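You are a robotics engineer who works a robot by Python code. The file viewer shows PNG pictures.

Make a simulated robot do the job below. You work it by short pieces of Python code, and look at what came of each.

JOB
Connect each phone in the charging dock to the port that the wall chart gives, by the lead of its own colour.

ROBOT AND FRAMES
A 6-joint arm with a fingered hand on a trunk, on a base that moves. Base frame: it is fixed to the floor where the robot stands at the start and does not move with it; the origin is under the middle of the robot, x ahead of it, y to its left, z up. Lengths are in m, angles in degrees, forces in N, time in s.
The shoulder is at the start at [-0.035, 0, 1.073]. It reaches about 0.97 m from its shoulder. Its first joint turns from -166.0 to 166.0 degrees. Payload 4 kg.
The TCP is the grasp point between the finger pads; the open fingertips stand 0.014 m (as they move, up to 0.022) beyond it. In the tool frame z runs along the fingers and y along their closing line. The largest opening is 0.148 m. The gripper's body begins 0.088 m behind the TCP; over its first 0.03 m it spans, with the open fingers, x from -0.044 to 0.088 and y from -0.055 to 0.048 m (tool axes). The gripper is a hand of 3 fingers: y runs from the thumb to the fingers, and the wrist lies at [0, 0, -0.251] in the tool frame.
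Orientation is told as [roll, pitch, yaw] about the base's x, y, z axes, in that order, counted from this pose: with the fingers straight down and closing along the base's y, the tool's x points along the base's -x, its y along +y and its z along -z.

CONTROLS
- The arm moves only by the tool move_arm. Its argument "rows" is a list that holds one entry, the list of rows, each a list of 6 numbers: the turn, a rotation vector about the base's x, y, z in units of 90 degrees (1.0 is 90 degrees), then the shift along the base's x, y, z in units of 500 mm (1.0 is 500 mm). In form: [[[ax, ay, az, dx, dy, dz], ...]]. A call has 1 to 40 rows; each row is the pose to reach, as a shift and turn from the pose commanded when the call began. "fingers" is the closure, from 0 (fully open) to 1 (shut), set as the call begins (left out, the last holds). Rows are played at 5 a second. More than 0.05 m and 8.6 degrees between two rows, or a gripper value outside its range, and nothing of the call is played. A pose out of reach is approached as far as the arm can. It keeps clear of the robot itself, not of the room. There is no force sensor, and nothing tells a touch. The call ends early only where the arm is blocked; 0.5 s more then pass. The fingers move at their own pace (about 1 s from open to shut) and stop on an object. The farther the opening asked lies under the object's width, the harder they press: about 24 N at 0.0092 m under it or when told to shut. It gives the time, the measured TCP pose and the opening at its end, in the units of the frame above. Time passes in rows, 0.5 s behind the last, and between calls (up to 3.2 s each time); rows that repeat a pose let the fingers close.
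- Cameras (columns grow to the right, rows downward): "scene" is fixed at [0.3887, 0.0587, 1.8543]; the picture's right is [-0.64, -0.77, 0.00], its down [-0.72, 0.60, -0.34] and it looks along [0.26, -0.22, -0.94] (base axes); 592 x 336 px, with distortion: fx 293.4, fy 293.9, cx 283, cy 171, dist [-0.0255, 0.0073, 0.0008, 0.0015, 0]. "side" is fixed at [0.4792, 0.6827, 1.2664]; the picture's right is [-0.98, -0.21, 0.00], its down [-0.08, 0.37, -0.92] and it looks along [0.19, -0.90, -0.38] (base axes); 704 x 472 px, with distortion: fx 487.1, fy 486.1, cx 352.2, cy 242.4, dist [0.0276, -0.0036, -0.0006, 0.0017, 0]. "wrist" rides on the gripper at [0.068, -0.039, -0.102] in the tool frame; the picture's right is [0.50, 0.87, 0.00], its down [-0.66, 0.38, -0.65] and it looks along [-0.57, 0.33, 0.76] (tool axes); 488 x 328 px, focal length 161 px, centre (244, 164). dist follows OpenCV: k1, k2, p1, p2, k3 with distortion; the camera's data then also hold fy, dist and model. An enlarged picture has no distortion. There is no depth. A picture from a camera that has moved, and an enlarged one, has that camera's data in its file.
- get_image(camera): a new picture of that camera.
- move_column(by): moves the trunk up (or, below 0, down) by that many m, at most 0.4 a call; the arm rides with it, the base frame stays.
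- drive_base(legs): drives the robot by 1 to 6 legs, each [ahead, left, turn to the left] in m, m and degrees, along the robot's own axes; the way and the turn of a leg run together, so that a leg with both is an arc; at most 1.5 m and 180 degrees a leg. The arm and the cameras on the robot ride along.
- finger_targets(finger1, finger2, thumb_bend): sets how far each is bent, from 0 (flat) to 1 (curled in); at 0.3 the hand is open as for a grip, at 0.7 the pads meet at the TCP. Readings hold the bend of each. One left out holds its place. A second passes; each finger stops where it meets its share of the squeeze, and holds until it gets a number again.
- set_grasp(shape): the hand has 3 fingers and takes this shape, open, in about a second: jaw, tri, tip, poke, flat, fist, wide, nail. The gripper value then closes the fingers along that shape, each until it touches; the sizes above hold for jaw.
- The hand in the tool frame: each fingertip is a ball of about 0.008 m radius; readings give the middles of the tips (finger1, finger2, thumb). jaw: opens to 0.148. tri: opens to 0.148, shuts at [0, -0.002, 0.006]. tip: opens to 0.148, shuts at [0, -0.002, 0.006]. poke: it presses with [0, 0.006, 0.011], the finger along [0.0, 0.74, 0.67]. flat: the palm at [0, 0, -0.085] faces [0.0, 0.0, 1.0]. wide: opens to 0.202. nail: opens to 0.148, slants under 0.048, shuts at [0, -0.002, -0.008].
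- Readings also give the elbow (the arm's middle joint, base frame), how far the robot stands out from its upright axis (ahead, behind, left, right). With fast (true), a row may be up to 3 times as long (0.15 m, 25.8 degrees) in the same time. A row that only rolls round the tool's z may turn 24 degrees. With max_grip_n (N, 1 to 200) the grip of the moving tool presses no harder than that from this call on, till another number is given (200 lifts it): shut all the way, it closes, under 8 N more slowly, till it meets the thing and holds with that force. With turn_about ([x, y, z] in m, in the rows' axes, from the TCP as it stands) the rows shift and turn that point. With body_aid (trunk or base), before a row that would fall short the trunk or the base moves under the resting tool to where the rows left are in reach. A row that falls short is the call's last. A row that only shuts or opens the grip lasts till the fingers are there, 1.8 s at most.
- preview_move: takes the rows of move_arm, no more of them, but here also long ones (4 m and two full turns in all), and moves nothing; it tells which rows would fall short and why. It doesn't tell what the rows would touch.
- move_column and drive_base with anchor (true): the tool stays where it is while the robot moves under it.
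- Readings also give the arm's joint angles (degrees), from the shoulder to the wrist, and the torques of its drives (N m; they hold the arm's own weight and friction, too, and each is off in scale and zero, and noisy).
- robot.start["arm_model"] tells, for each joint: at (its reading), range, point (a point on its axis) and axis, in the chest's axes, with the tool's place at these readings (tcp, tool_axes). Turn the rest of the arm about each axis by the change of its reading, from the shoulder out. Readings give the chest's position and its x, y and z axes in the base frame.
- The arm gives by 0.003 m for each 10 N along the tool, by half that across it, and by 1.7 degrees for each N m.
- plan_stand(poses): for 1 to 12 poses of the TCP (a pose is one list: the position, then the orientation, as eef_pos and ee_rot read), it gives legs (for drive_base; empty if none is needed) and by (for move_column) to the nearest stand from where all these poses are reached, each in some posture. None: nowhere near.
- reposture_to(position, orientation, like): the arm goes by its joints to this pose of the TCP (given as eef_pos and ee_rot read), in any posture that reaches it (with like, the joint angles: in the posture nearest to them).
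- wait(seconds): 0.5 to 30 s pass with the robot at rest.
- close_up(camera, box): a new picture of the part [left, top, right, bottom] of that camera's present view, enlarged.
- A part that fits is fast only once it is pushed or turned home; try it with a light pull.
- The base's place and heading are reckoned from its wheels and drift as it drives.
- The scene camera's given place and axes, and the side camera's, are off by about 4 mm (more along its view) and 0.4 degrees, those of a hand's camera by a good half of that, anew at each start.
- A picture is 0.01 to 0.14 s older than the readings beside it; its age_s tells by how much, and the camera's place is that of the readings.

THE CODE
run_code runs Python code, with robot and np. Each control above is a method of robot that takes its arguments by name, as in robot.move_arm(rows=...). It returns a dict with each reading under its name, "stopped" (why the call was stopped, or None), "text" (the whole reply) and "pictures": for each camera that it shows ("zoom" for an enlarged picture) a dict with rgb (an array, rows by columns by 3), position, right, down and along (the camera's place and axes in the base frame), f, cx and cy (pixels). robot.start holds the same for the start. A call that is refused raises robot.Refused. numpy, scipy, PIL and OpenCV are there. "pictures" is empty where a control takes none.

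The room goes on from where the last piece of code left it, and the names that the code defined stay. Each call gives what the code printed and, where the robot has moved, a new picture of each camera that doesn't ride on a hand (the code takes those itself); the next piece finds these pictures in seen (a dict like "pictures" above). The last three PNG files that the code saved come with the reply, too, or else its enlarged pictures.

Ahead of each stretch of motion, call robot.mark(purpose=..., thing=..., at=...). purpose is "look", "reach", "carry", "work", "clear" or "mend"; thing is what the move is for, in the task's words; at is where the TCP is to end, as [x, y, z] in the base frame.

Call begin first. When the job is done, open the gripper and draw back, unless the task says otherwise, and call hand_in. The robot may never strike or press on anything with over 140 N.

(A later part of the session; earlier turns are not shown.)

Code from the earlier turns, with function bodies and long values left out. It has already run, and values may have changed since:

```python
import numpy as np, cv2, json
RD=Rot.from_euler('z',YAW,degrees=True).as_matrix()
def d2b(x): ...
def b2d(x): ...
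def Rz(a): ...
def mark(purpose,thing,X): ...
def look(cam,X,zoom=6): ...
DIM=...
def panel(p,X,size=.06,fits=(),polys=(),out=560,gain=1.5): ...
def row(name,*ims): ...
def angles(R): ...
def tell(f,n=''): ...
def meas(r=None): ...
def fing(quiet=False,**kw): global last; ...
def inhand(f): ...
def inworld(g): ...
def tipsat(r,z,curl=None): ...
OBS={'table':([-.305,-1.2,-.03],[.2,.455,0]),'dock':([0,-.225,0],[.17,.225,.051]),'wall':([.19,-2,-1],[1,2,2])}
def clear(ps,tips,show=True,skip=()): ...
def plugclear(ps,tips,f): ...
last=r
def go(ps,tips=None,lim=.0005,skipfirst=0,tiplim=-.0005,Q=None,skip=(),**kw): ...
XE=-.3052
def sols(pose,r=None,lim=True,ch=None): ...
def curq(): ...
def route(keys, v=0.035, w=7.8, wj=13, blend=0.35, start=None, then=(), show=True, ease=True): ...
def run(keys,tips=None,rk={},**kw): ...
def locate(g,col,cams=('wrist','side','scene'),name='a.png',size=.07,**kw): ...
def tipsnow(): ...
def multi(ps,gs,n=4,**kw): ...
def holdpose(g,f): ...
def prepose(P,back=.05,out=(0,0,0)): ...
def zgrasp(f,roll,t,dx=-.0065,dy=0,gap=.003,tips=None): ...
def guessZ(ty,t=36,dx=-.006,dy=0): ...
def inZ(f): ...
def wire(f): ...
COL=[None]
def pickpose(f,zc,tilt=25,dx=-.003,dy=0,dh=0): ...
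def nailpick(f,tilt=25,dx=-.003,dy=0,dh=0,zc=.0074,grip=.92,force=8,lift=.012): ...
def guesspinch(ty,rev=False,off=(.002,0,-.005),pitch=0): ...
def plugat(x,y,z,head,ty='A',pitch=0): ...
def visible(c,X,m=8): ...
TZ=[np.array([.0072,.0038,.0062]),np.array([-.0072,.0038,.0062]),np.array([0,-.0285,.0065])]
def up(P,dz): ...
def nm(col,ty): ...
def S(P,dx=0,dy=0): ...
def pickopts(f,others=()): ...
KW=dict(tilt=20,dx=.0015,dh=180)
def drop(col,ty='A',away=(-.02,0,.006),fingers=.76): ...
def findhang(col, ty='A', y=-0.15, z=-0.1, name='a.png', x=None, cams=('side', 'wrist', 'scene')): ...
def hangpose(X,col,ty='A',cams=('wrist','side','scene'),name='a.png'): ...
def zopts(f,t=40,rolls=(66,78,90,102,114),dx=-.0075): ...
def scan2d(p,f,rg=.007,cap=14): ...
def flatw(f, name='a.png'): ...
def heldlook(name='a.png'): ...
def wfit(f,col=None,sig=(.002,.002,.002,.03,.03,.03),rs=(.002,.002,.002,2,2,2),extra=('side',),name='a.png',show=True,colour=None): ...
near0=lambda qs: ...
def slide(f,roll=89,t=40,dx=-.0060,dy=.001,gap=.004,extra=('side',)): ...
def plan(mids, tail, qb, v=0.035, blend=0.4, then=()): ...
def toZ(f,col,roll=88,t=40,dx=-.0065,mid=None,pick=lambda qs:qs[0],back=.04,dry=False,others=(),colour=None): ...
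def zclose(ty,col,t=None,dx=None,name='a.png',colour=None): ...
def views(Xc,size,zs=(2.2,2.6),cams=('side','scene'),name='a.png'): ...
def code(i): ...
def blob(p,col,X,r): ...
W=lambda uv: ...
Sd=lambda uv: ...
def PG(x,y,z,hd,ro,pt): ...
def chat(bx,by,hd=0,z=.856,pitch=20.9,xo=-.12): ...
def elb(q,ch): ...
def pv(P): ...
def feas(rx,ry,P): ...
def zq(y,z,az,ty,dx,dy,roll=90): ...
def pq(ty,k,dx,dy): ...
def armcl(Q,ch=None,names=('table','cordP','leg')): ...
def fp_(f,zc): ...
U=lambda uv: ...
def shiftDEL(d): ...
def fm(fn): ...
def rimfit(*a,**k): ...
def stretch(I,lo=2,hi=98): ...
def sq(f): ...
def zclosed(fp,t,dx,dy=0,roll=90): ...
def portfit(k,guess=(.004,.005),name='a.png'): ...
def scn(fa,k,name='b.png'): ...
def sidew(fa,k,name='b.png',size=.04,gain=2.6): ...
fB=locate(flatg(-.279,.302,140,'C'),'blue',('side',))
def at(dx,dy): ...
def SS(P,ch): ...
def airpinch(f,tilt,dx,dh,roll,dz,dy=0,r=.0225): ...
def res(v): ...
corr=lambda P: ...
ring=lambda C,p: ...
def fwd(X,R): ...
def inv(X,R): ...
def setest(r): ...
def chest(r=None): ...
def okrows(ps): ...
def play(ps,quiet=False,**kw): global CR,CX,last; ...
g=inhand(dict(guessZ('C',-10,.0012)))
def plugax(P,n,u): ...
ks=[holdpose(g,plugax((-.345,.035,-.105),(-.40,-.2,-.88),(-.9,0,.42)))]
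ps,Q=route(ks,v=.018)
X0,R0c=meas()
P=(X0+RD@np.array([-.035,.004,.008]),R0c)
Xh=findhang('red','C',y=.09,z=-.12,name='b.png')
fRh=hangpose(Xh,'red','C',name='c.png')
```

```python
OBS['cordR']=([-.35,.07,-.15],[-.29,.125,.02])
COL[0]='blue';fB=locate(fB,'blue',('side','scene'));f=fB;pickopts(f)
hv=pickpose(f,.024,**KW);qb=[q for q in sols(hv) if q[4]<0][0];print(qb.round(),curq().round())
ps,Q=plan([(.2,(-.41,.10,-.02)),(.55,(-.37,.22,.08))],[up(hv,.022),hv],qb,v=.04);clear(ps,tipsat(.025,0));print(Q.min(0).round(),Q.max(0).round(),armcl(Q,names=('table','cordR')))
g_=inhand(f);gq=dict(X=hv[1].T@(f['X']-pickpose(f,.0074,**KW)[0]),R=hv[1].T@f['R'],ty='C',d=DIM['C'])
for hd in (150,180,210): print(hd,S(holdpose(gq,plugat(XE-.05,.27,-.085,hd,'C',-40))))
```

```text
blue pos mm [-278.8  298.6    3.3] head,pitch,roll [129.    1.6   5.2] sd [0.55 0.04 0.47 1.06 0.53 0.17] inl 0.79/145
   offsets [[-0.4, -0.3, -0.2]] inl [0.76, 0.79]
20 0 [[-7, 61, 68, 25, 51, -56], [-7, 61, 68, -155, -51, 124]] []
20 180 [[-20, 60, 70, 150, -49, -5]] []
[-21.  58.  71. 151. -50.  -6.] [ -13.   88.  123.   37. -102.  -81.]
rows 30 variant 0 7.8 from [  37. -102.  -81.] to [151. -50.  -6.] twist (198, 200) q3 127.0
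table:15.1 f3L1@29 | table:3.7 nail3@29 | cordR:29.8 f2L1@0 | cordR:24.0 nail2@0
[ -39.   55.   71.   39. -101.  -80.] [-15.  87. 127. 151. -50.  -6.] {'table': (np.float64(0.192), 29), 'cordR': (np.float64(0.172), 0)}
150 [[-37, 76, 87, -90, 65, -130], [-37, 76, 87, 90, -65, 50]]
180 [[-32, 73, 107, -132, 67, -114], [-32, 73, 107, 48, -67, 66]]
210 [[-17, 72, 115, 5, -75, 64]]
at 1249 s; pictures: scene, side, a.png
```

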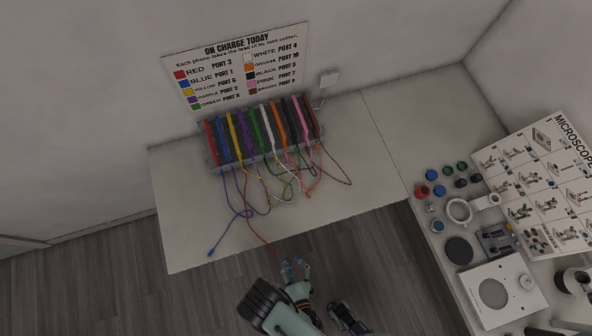

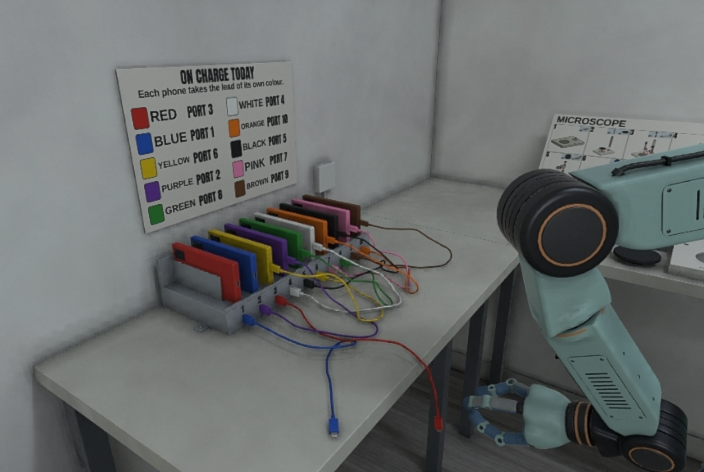

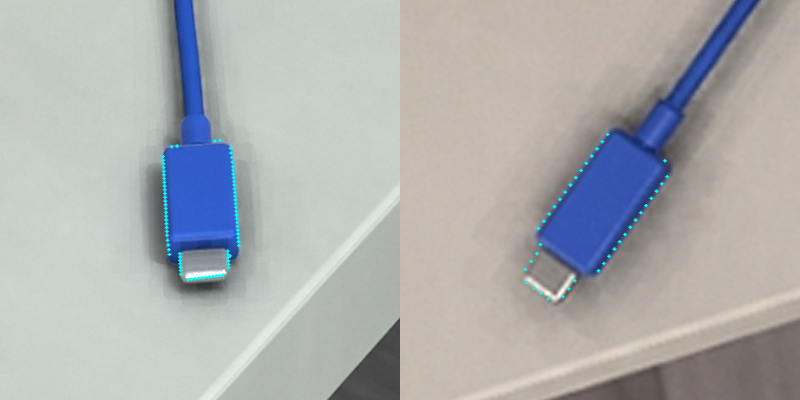

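```python
mark('reach',nm('blue','C'),pickpose(f,.0074,**KW)[0]);go(ps,Q=Q,tips=tipsat(.025,0),fingers=.81,max_grip_n=200,skipfirst=1);print(last['shape'])
COL[0]='blue';f=flatw(f);pw=look('wrist',f['X'],4);h=multi([pw],[f],n=3,spread=(.0004,1),sig=(.003,.003,.003,.02,.02,.02));tell(h)
X=f['X'];row('b.png',panel(look('side',X,5),X,.1,out=600,gain=1.4),panel(look('scene',X,6),X,.1,out=600,gain=1.4))
```

```text
table:15.1 f3L1@28 | table:3.7 nail3@28 | cordR:27.5 nail2@0
t 1255.5  D [-271.4  289.4   20.3] read-cmd [ 2.   0.1 -0.5] bend [0.68, 0.67, 0.56] tips [[18.8, 10.7, -8.2], [-19.3, 10.5, -7.9], [0.1, -22.3, -8.5]] F [-2.6 -4.5 -9.7]
nail
 pos mm [-280.9  296.8    3. ] head,pitch,roll [128.9   1.7   3.5] sd [0.14 0.16 0.29 1.69 1.6  0.82] inl 0.69/65
score 3.30 (1.32) moved [-2.1 -1.8 -0.4]
 pos mm [-279.8  297.1    4.6] head,pitch,roll [128.7   1.5   3.5] sd [0.36 0.86 1.63 1.14 1.02 0.58] inl 0.62/65
at 1255 s; pictures: scene, side, a.png, b.png
```

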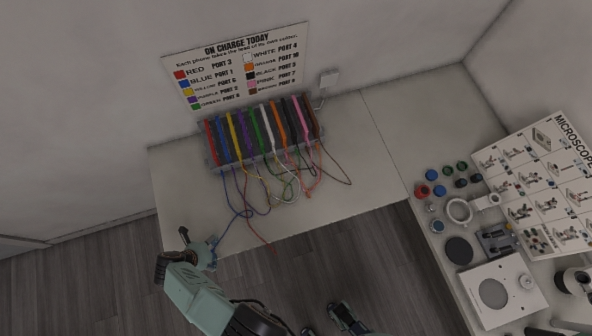

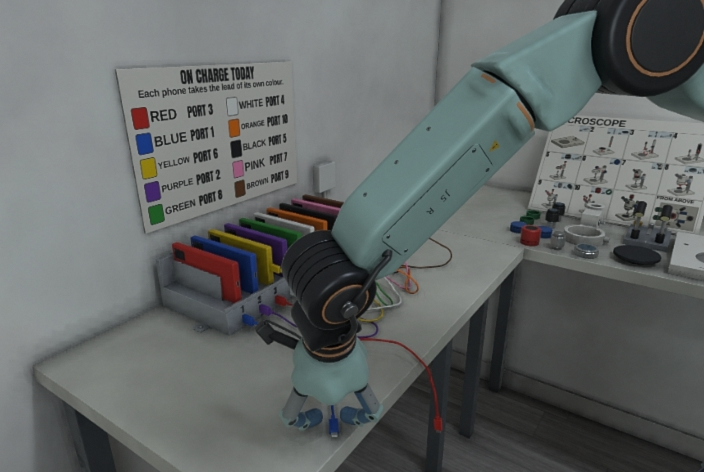

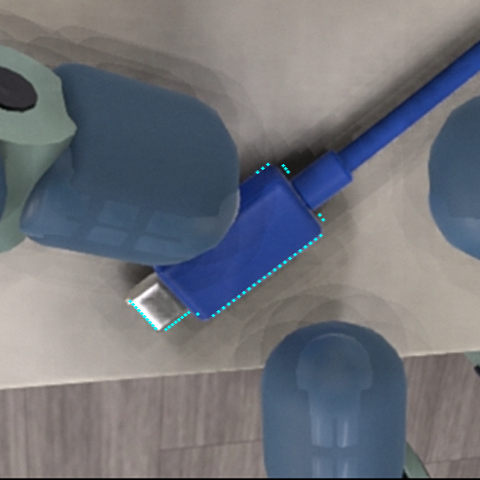

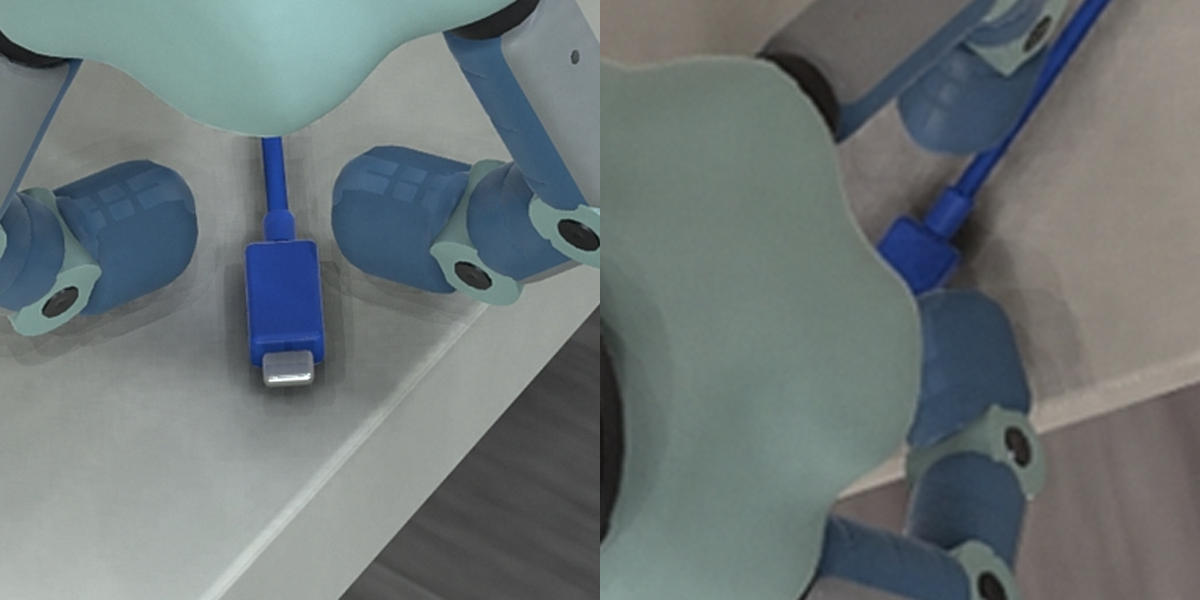

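```python
nailpick(f,**KW);heldlook()
```

```text
table:5.4 f3L1@3 | table:-0.9 nail3@3
t 1257.6  D [-273.4  287.6    3.7] read-cmd [ 0.7  0.6 -1. ] bend [0.75, 0.73, 0.59] tips [[8.1, 5.5, -12.0], [-9.7, 9.2, -8.9], [0.6, -15.6, -8.5]] F [-3.2 -4.5 -9.6]
t 1258.7  D [-273.4  287.6   15.7] read-cmd [ 0.6  1.4 -0.2] bend [0.73, 0.72, 0.59] tips [[11.4, 6.1, -10.1], [-12.7, 7.2, -9.6], [0.5, -15.5, -8.2]] F [-2.7 -4.4 -9.4]
chord 0.0263
at 1259 s; pictures: scene, side, a.png
```

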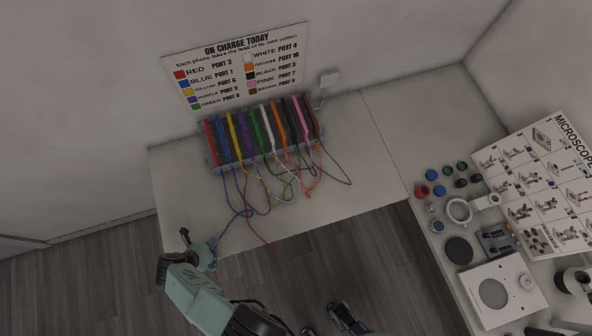

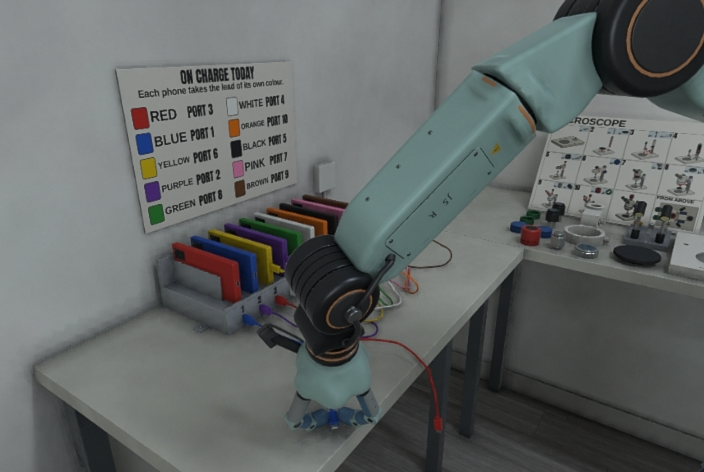

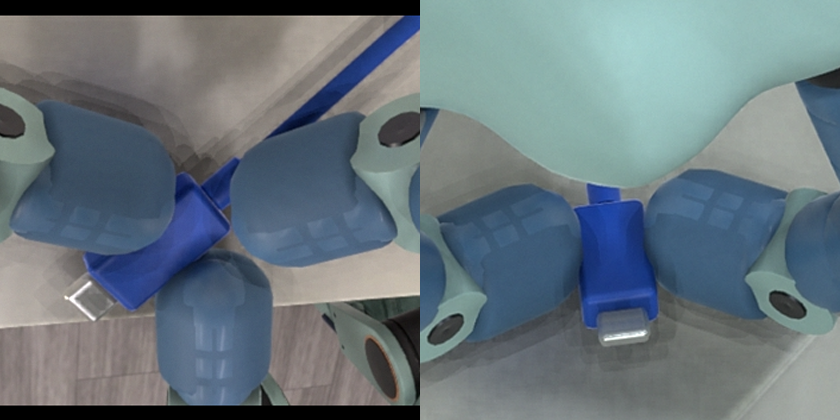

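```python
g=inhand(guesspinch('C',True,(0,0,-.007)));w=inworld(g);print(b2d(w['X']),angles(w['R']))
ks=[holdpose(g,plugat(-.31,.295,.025,140,'C')),holdpose(g,plugat(-.362,.27,.01,165,'C',-12))];ps,Q=route(ks,v=.02,blend=.3);print(okrows(ps))
Pf=holdpose(g,plugat(XE-.05,.255,-.09,185,'C',-40));print(S(Pf));clear([Pf],tipsnow())
assert okrows(ps);mark('carry',nm('blue','C'),Pf[0]);go(ps,Q=Q,tiplim=-.003,skipfirst=1)
views([-.19,.19,.0],.36,zs=(2.6,2.6))
```

```text
[-0.2795  0.2955  0.0146] [127.7116  -0.       2.8068]
rows 8 keys [[150, -49, -5], [142, -38, -5], [90, -30, 29]] later []
True
[[-29, 72, 110, -138, 68, -115], [-29, 72, 110, 42, -68, 65]]

table:21.7 f3L1@0 | table:15.7 nail3@0
t 1260.8  D [-352.8  267.5   13.2] read-cmd [0.8 1.2 0.4] bend [0.73, 0.72, 0.59] tips [[11.4, 6.1, -10.1], [-12.7, 7.2, -9.6], [0.4, -16.3, -9.2]] F [-2.9 -5.2 -0.5]
at 1261 s; pictures: scene, side, a.png
```

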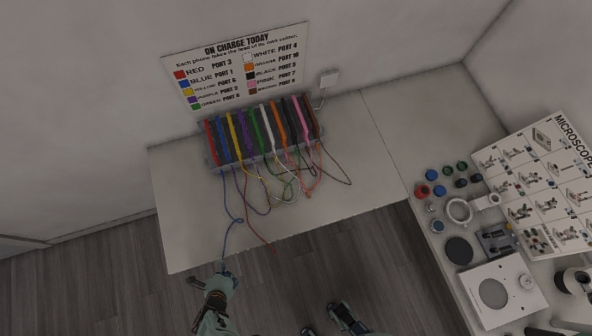

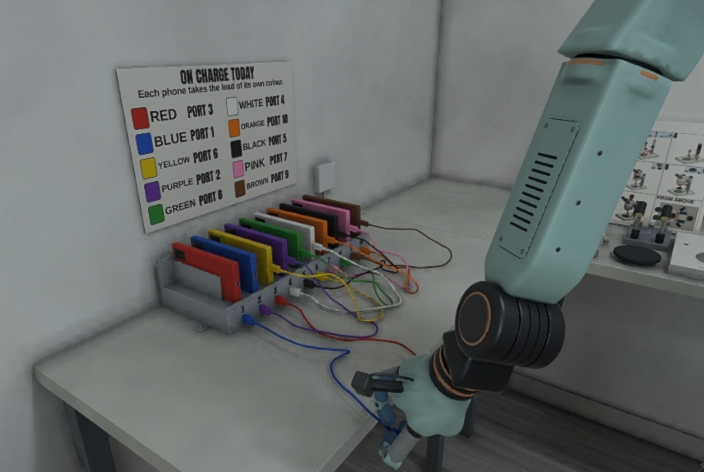

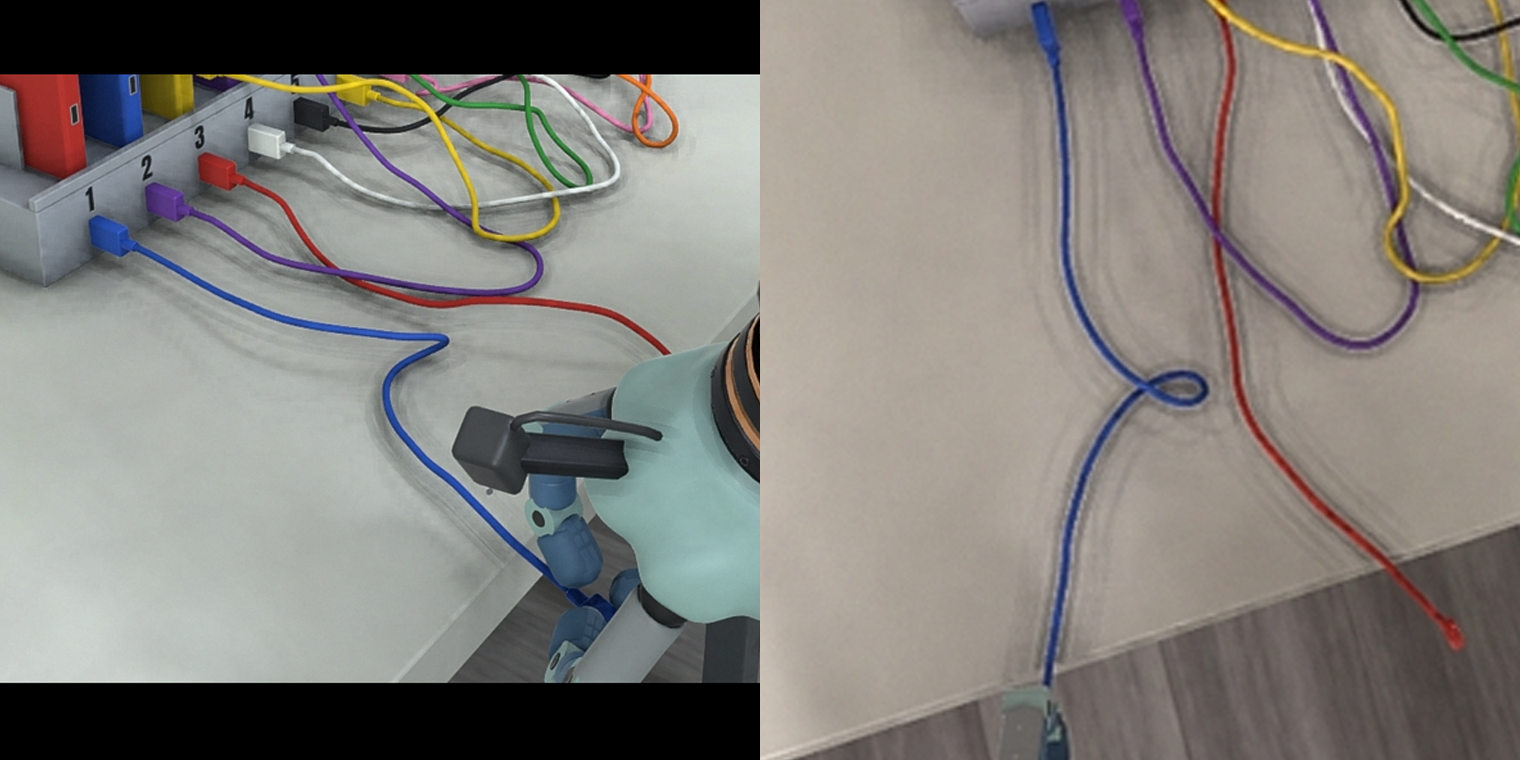

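```python
tq0=last['joint torques']
ks=[holdpose(g,plugat(-.367,.26,-.035,176,'C',-27)),holdpose(g,plugat(XE-.046,.25,-.09,183,'C',-40))];ps,Q=route(ks,v=.018,blend=.3);assert okrows(ps)
go(ps,Q=Q);views([-.22,.2,-.02],.38,zs=(2.6,2.6));heldlook('b.png')
```

```text
rows 8 keys [[90, -30, 29], [57, -48, 57], [44, -67, 65]] later []

t 1262.8  D [-344.3  250.3  -82.7] read-cmd [-1.4  0.4 -0. ] bend [0.73, 0.72, 0.6] tips [[10.5, 5.5, -9.9], [-12.7, 7.2, -9.6], [0.3, -14.9, -7.9]] F [ 5.8  1.4 -5.2]
at 1263 s; pictures: scene, side, a.png, b.png
```

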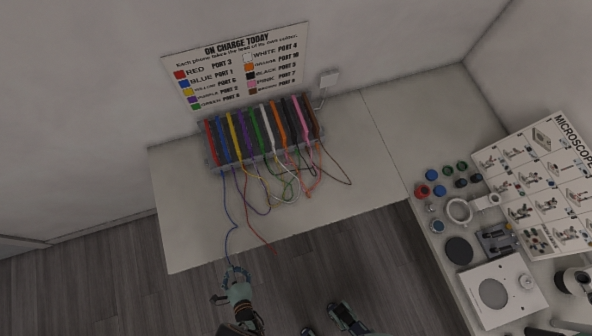

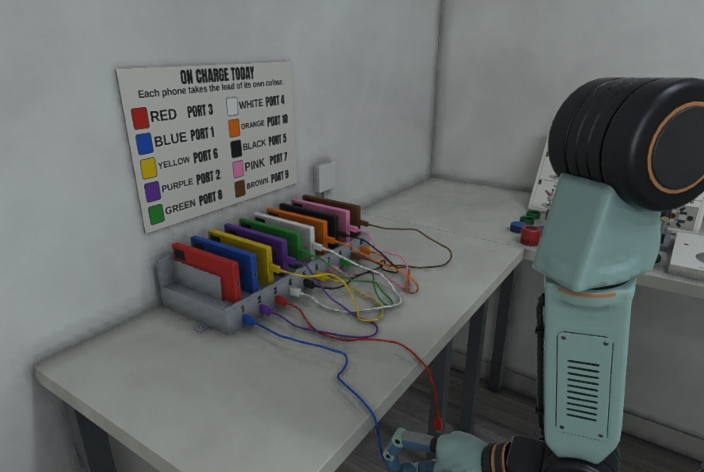

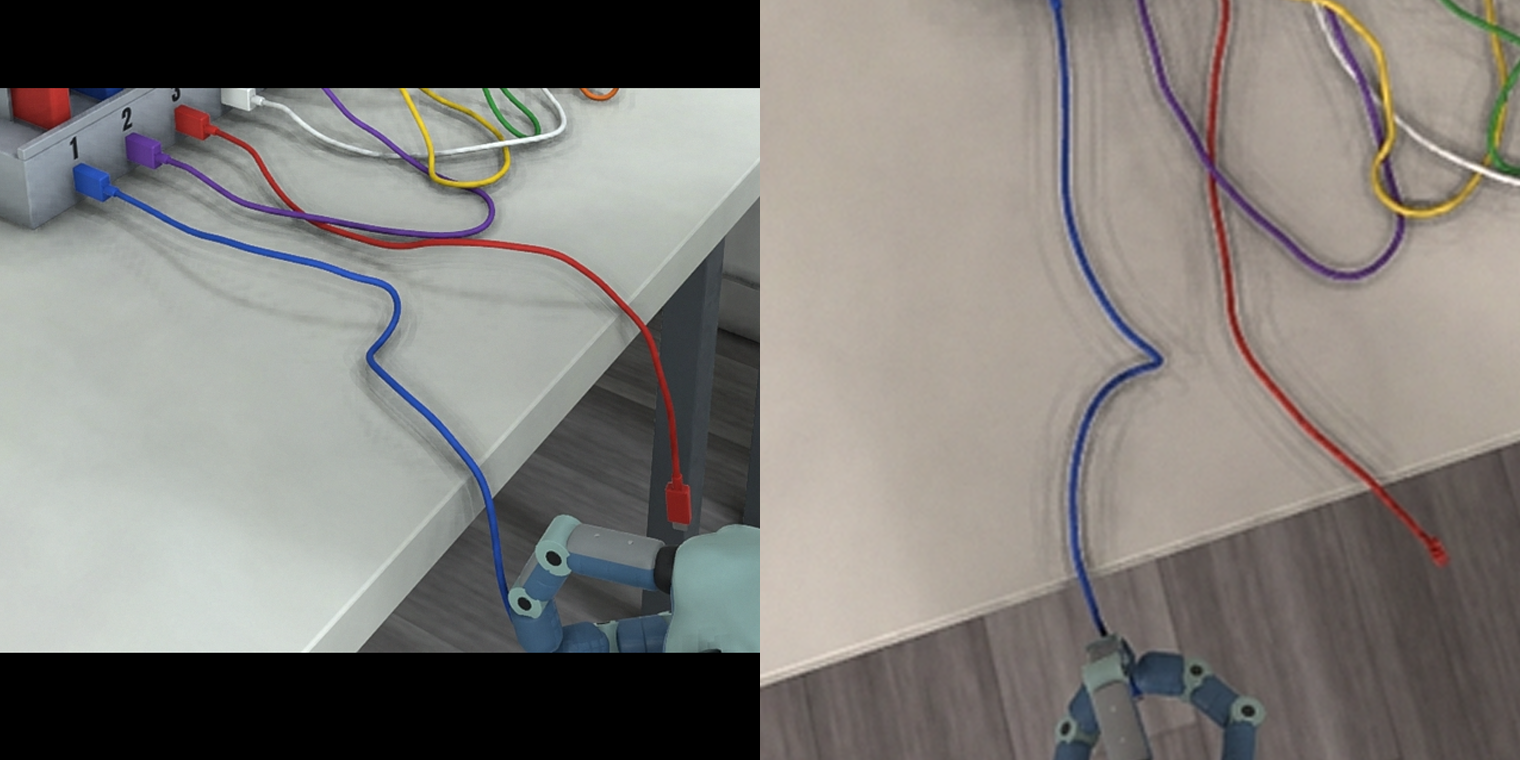

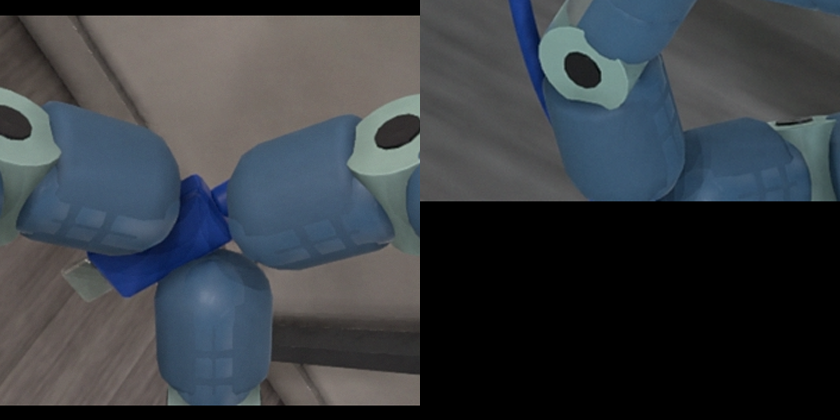

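```python
drop('blue','C');Xh=findhang('blue','C',.25,-.10,name='b.png');f=hangpose(Xh,'blue','C');zopts(f,34,(66,78,90,102,114),dx=-.0067);print(curq().round())
```

```text
at [-338.  256.  -80.] score 0.0053 2
 pos mm [-344.7  256.4  -84.3] head,pitch,roll [167.6 -75.8  73.5] sd [0.59 0.96 0.57 1.09 0.74 1.28] inl 0.85/87
[[-0.1, 0.3, 0.0]] axes [[-0.24, 0.05, -0.97], [-0.97, -0.08, 0.24]]
0 66 (22.6, 'f2L1', 'table') [[-31, 65, 94, -87, 44, 64], [-31, 65, 94, 93, -44, -116]] wrist [-0.5   0.33  0.11]
0 78 (26.3, 'f2L1', 'table') [[-30, 63, 103, -110, 41, 77], [-30, 63, 103, 70, -41, -103]] wrist [-0.51  0.29  0.11]
0 90 (30.0, 'f2L1', 'table') [[-27, 62, 110, -134, 43, 90], [-27, 62, 110, 46, -43, -90]] wrist [-0.52  0.25  0.11]
0 102 (33.5, 'f2L1', 'table') [[-22, 62, 115, -156, 47, 98], [-22, 62, 115, 24, -47, -82]] wrist [-0.51  0.2   0.11]
0 114 (37.1, 'f2L1', 'table') [[-16, 62, 118, 5, -52, -79]] wrist [-0.5   0.16  0.1 ]
[-31.  72. 112.  46. -68.  66.]
at 1265 s; pictures: scene, side, b.png, a.png
```

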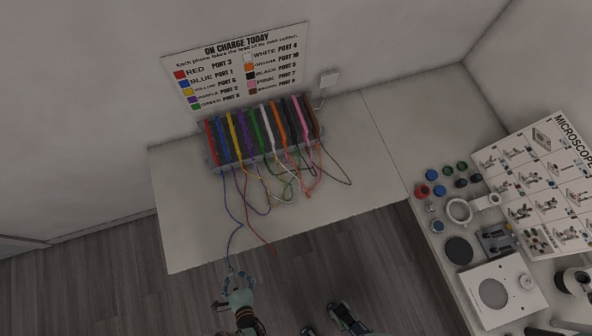

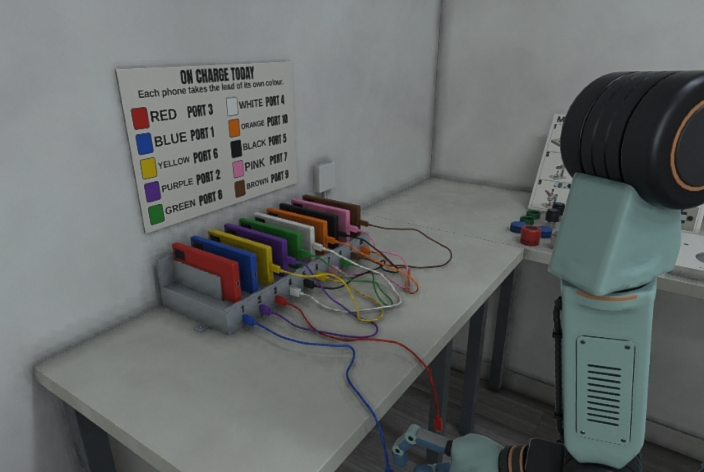

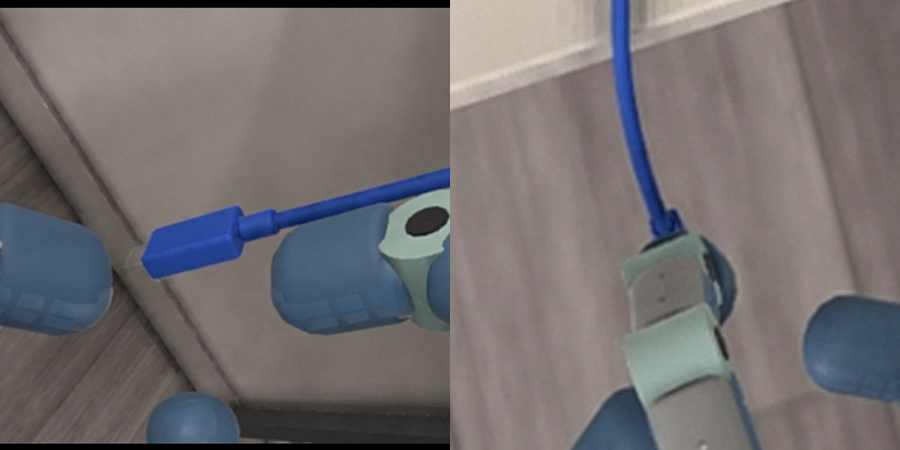

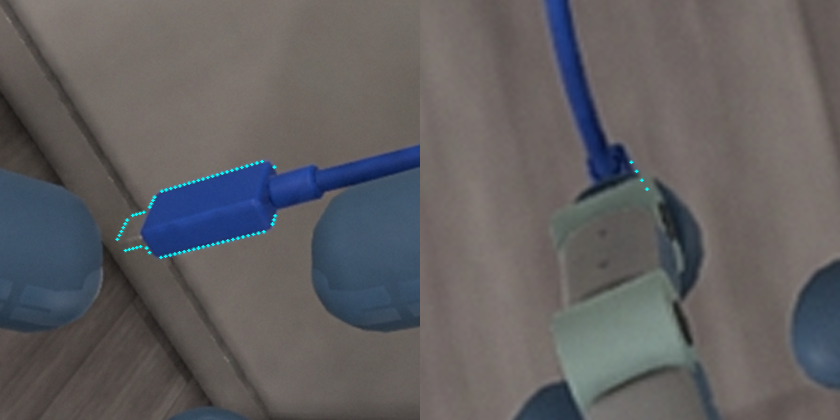

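```python
mids=[(.35,(-.385,.25,-.068))];print(plugclear([meas()],TZ,f),plugclear([meas()],tipsnow(),f),b2d(meas()[0]))
toZ(f,'blue',90,34,-.0067,mid=mids,pick=near0,dry=True,back=.035);None
```

```text
(np.float64(-0.0012), 'nail1', 0) (np.float64(0.01), 'nail1', 0) [-0.3643  0.2503 -0.0767]
rows 21 variant 0 7.8 from [ 46. -68.  66.] to [ 47. -44. -89.] twist (147, 148) q3 117.0
plug (np.float64(-0.001), 'nail1', 0) (np.float64(0.0107), 'nail1', 0) at grasp (30.0, 'f2L1', 'table') []

not played
at 1265 s; pictures: scene, side
```

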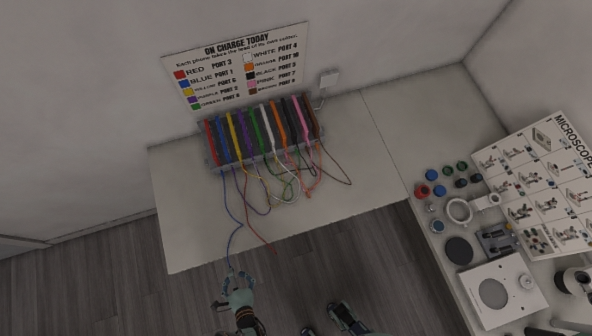

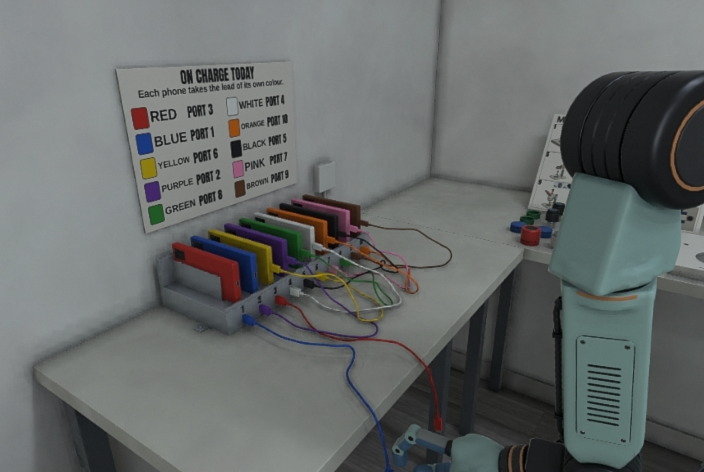

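```python
G=zgrasp(f,90,34,dx=-.0067,gap=.005,tips=TZ);Pp=prepose(G,.037);ps,Q=plan([(.12,(-.378,.25,-.074)),(.55,(-.385,.252,-.064))],[Pp],near0(sols(Pp)))
OBS['cordB']=([-.338,.245,-.05],[-.30,.265,.01]);b_=clear(ps,tipsnow());pc=plugclear(ps,tipsnow(),f);print(pc,plugclear([Pp],TZ,f));assert pc[0]>.005 and min(v[0] for v in b_.values())>.002
mark('reach',nm('blue','C'),G[0]);go(ps,Q=Q);fing(finger1=.70,finger2=.70,thumb_bend=.59);OBS.pop('cordB')
f=wfit(f,'blue',rs=(.003,.003,.003,3,3,3),sig=(.002,.002,.002,.05,.05,.05),colour=True,extra=('scene','side'));print((RD.T@f['R']).T[:2].round(2).tolist())
```

```text
rows 21 variant 0 7.8 from [ 46. -68.  66.] to [ 48. -44. -89.] twist (147, 148) q3 117.0
cordB:10.1 f2L1@16 | cordB:10.6 f2L2@16
(np.float64(0.0113), 'nail1', 0) (np.float64(0.0158), 'nail2', 0)
cordB:10.1 f2L1@16 | cordB:10.6 f2L2@16
t 1269.8  D [-372.8  264.8  -45. ] read-cmd [ 1.4  0.7 -0.4] bend [0.65, 0.65, 0.53] tips [[22.2, 12.8, -7.9], [-22.3, 13.2, -8.0], [-0.9, -26.4, -7.5]] F [ 2.   1.3 -2.3]
t 1271.1  D [-372.8  264.8  -45. ] read-cmd [ 1.2  0.8 -0.5] bend [0.73, 0.73, 0.6] tips [[5.5, 1.3, -0.4], [-5.8, 0.2, -1.2], [0.1, -18.9, -3.2]] F [ 2.5  1.8 -3.2]
 pos mm [-347.4  255.9  -83.6] head,pitch,roll [159.5 -77.2  67. ] sd [0.36 1.27 0.23 0.59 0.32 1.66] inl 0.86/85
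  moved [-0.   2.8 -0.4]
balls f1,f2,th in plug [[-27.4, 35.9, 14.3], [-37.1, 29.9, 13.6], [-34.0, 34.6, -5.7]] wrist dir [-0.59  0.81  0.  ]
[[-0.21, 0.08, -0.98], [-0.98, -0.05, 0.2]]
at 1271 s; pictures: scene, side, a.png
```

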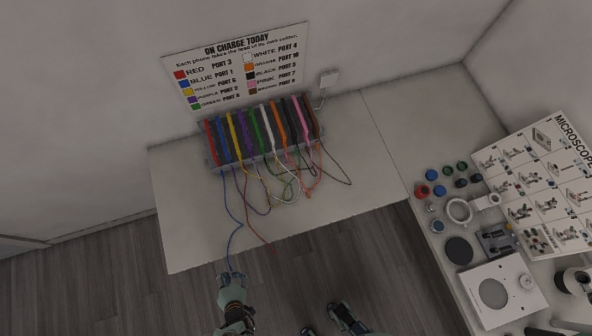

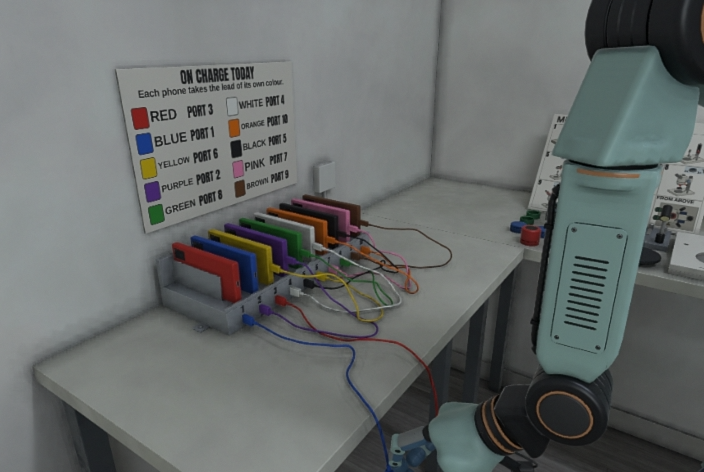

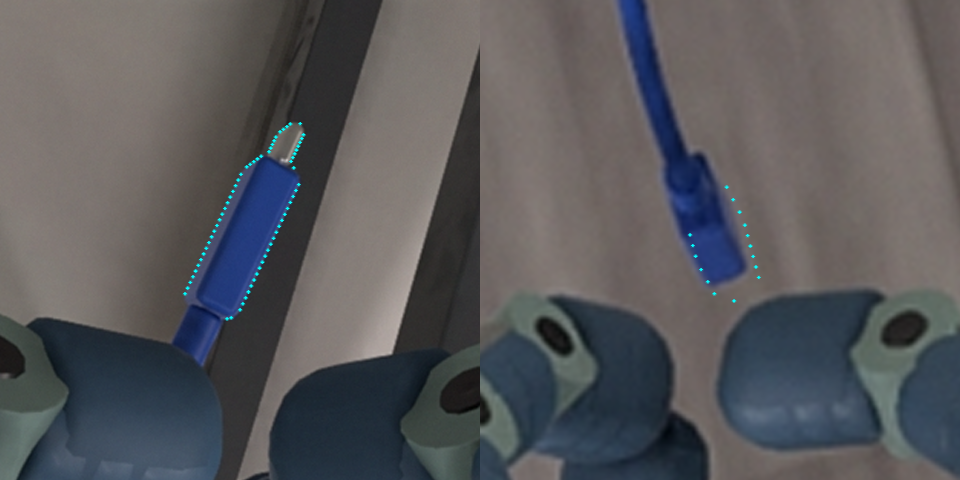

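```python
fing(finger1=.70,finger2=.70,thumb_bend=.59);print(TZ)
row('a.png',panel(look('wrist',f['X'],3),f['X'],.09,out=480,gain=1.6))
```

```text
t 1272.2  D [-372.8  264.8  -45. ] read-cmd [ 1.2  0.8 -0.5] bend [0.7, 0.7, 0.59] tips [[7.0, 4.2, 6.3], [-7.4, 3.7, 6.0], [-0.2, -27.2, 4.9]] F [ 1.9  1.5 -2.7]
[array([0.0072, 0.0038, 0.0062]), array([-0.0072,  0.0038,  0.0062]), array([ 0.    , -0.0285,  0.0065])]
at 1272 s; pictures: scene, side, a.png
```

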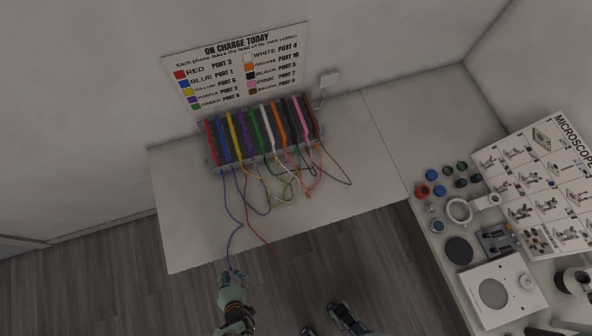

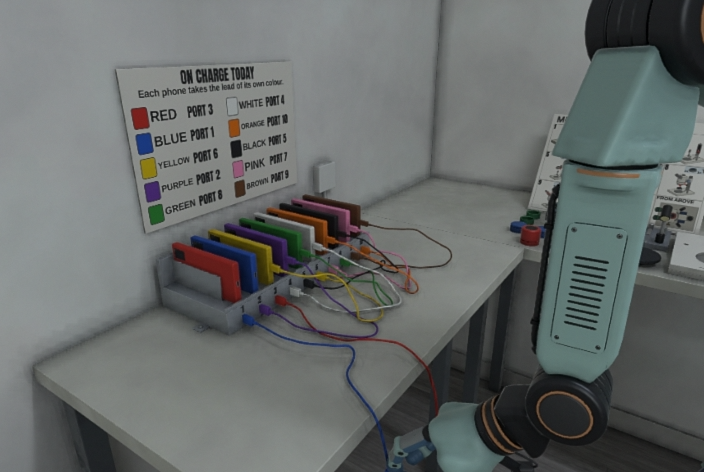

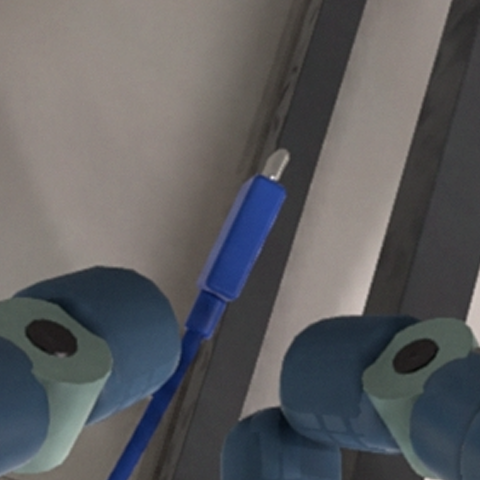

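```python
f=slide(f,89,34,-.0067,.0008,extra=('scene',));print(sq(f)*1e3)
```

```text
(np.float64(0.0039), 'f2L2', 4)

 pos mm [-347.7  255.9  -82.8] head,pitch,roll [164.3 -75.3  69.4] sd [0.19 1.07 0.17 0.56 0.23 1.34] inl 0.80/84
  moved [-0.7  0.5  0.2]
balls f1,f2,th in plug [[-0.1, 3.2, 15.7], [-12.5, -4.0, 14.7], [-6.0, 1.8, -16.6]] wrist dir [-0.53  0.85  0.05]
[-6.1355  0.6908 -0.7136]
at 1274 s; pictures: scene, side, a.png
```

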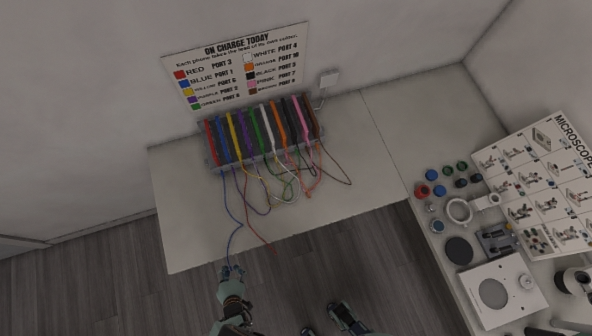

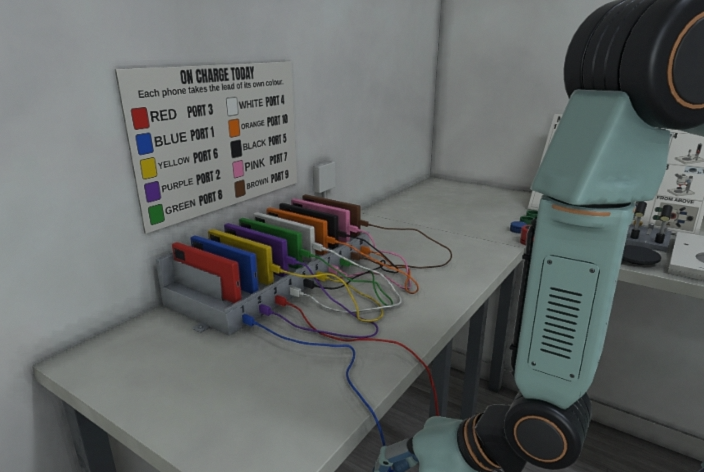

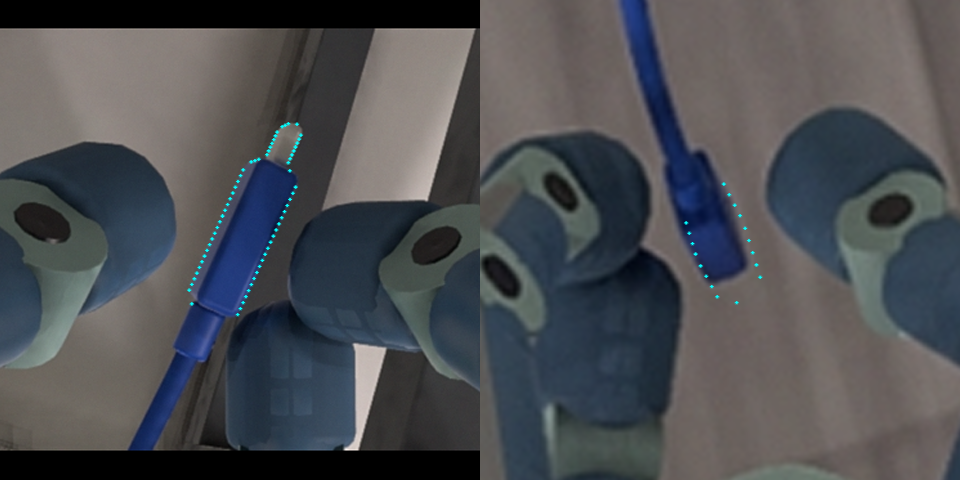

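```python
COL[0]='red';pS,pC=look('side',fRh['X'],6),look('scene',fRh['X'],6);print(visible('wrist',fRh['X']))
pw=look('wrist',fRh['X'],6);c_,s1,s2=scan2d(pw,fRh,.007);print(((c_['X']-fRh['X'])@RD*1e3).round(1),s1,s2,(pw['position']-fRh['X'])@RD)
COL[0]='blue';pC2=look('scene',f['X'],6);c2,s1,s2=scan2d(pC2,f,.005);print(((c2['X']-f['X'])@RD*1e3).round(1),s1,s2)
row('a.png',panel(pw,fRh['X'],.08,[],wire(fRh),out=480,gain=1.6),panel(pC,fRh['X'],.08,[],wire(fRh),out=480,gain=1.6),panel(pC2,f['X'],.05,[],wire(c2),out=480,gain=1.6))
```

```text
False
[ 2.5 -8.3 -4.7] 0.0 0.0 [-0.134   0.1415  0.0782]
[4.5 0.6 1.5] 3.7416577 2.2703435
at 1274 s; pictures: a.png
```

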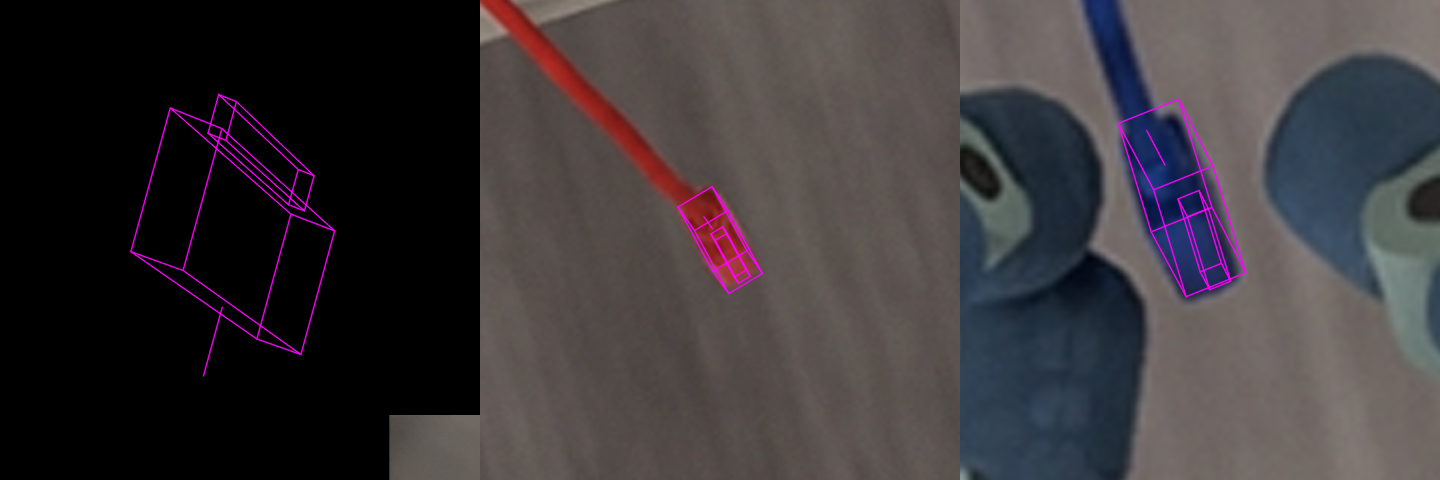

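```python
h=zclose('C','blue',t=34,colour=True)
```

```text
t 1275.0  D [-351.3  266.3  -71.5] read-cmd [ 0.5  0.  -0.6] bend [0.68, 0.68, 0.69] tips [[7.3, 7.8, 7.1], [-8.0, 6.9, 7.5], [0.2, -9.9, 6.0]] F [ 3.3  1.6 -4.4]
inl 0.64/53
balls f1,f2,th in plug [[0.9, 5.9, 9.8], [-10.9, -3.8, 10.0], [-4.1, -1.1, -7.3]] wrist dir [-0.61  0.77 -0.2 ]
at 1275 s; pictures: scene, side, a.png
```

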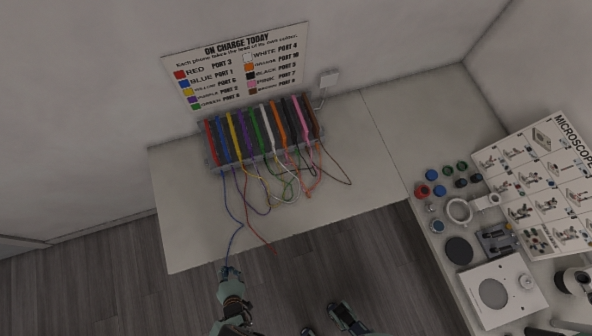

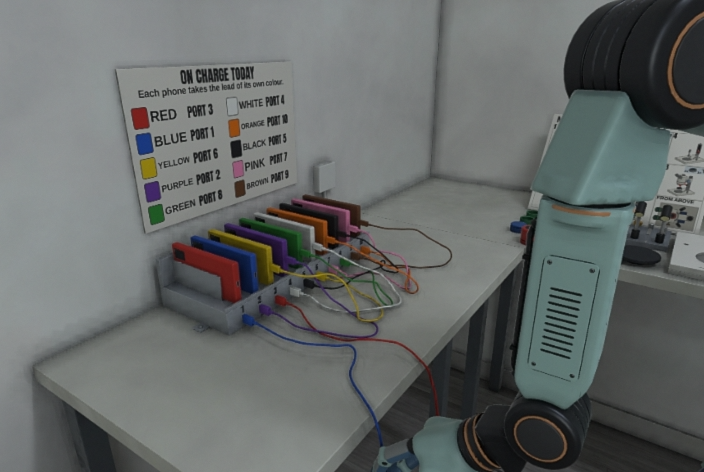

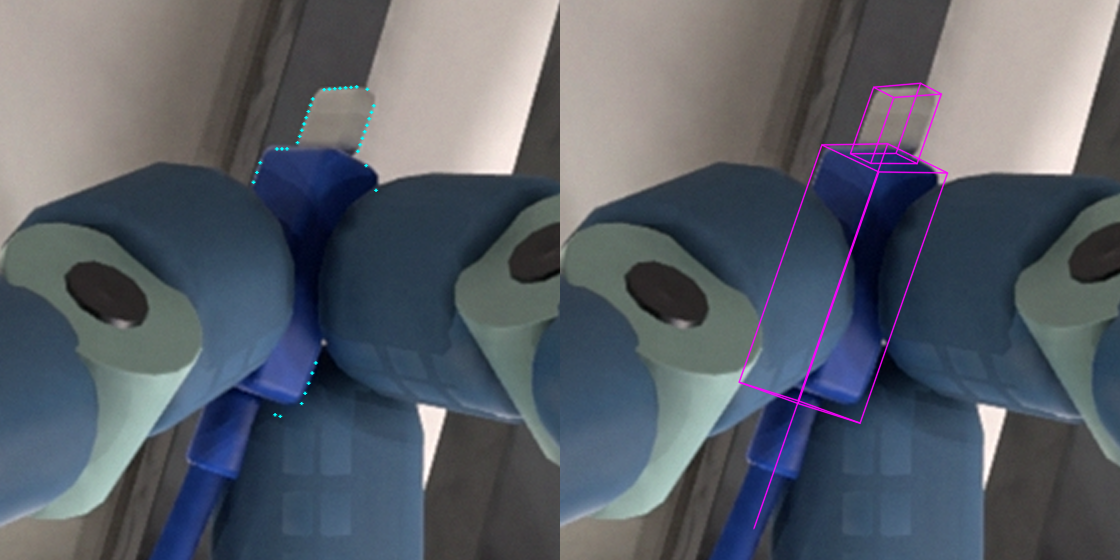

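```python
p=look('wrist',h['X'],4.6);u=h['X']-p['position'];u/=np.linalg.norm(u);rs=[]
for dd in (0,.002,.004):
  for rz in (-6,0,6):
    g0=dict(h,X=h['X']+u*dd+h['R'][:,0]*.0004,R=h['R']@Rz(rz))
    c_=multi([p],[g0],n=2,spread=(.0005,3),sig=(.002,.002,.0015,.2,.2,.2));rs.append(c_)
rs.sort(key=lambda c:-c['inl'])
for c_ in rs[:5]: print('%.2f/%d'%(c_['inl'],c_['n']),end=' ');inZ(c_)
row('a.png',*[panel(p,h['X'],.05,[c_],wire(c_)[:6],out=520,gain=2.2) for c_ in rs[:2]],panel(p,h['X'],.05,out=520,gain=2.4))
row('b.png',panel(look('scene',h['X'],6),h['X'],.05,out=520,gain=1.8))
```

```text
0.71/51 balls f1,f2,th in plug [[0.2, 9.7, 7.7], [-11.8, 0.2, 8.1], [-4.9, 2.4, -9.2]] wrist dir [-0.59  0.78 -0.23]
0.68/50 balls f1,f2,th in plug [[0.2, 9.7, 7.7], [-11.8, 0.2, 8.1], [-4.9, 2.4, -9.2]] wrist dir [-0.59  0.78 -0.23]
0.68/50 balls f1,f2,th in plug [[0.2, 9.7, 7.7], [-11.8, 0.2, 8.1], [-4.9, 2.4, -9.2]] wrist dir [-0.59  0.78 -0.23]
0.68/53 balls f1,f2,th in plug [[0.9, 6.1, 9.7], [-11.0, -3.6, 9.9], [-4.1, -0.9, -7.4]] wrist dir [-0.6   0.77 -0.21]
0.64/50 balls f1,f2,th in plug [[0.4, 8.3, 8.5], [-11.5, -1.3, 8.8], [-4.6, 1.0, -8.5]] wrist dir [-0.59  0.77 -0.22]
at 1275 s; pictures: a.png, b.png
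```

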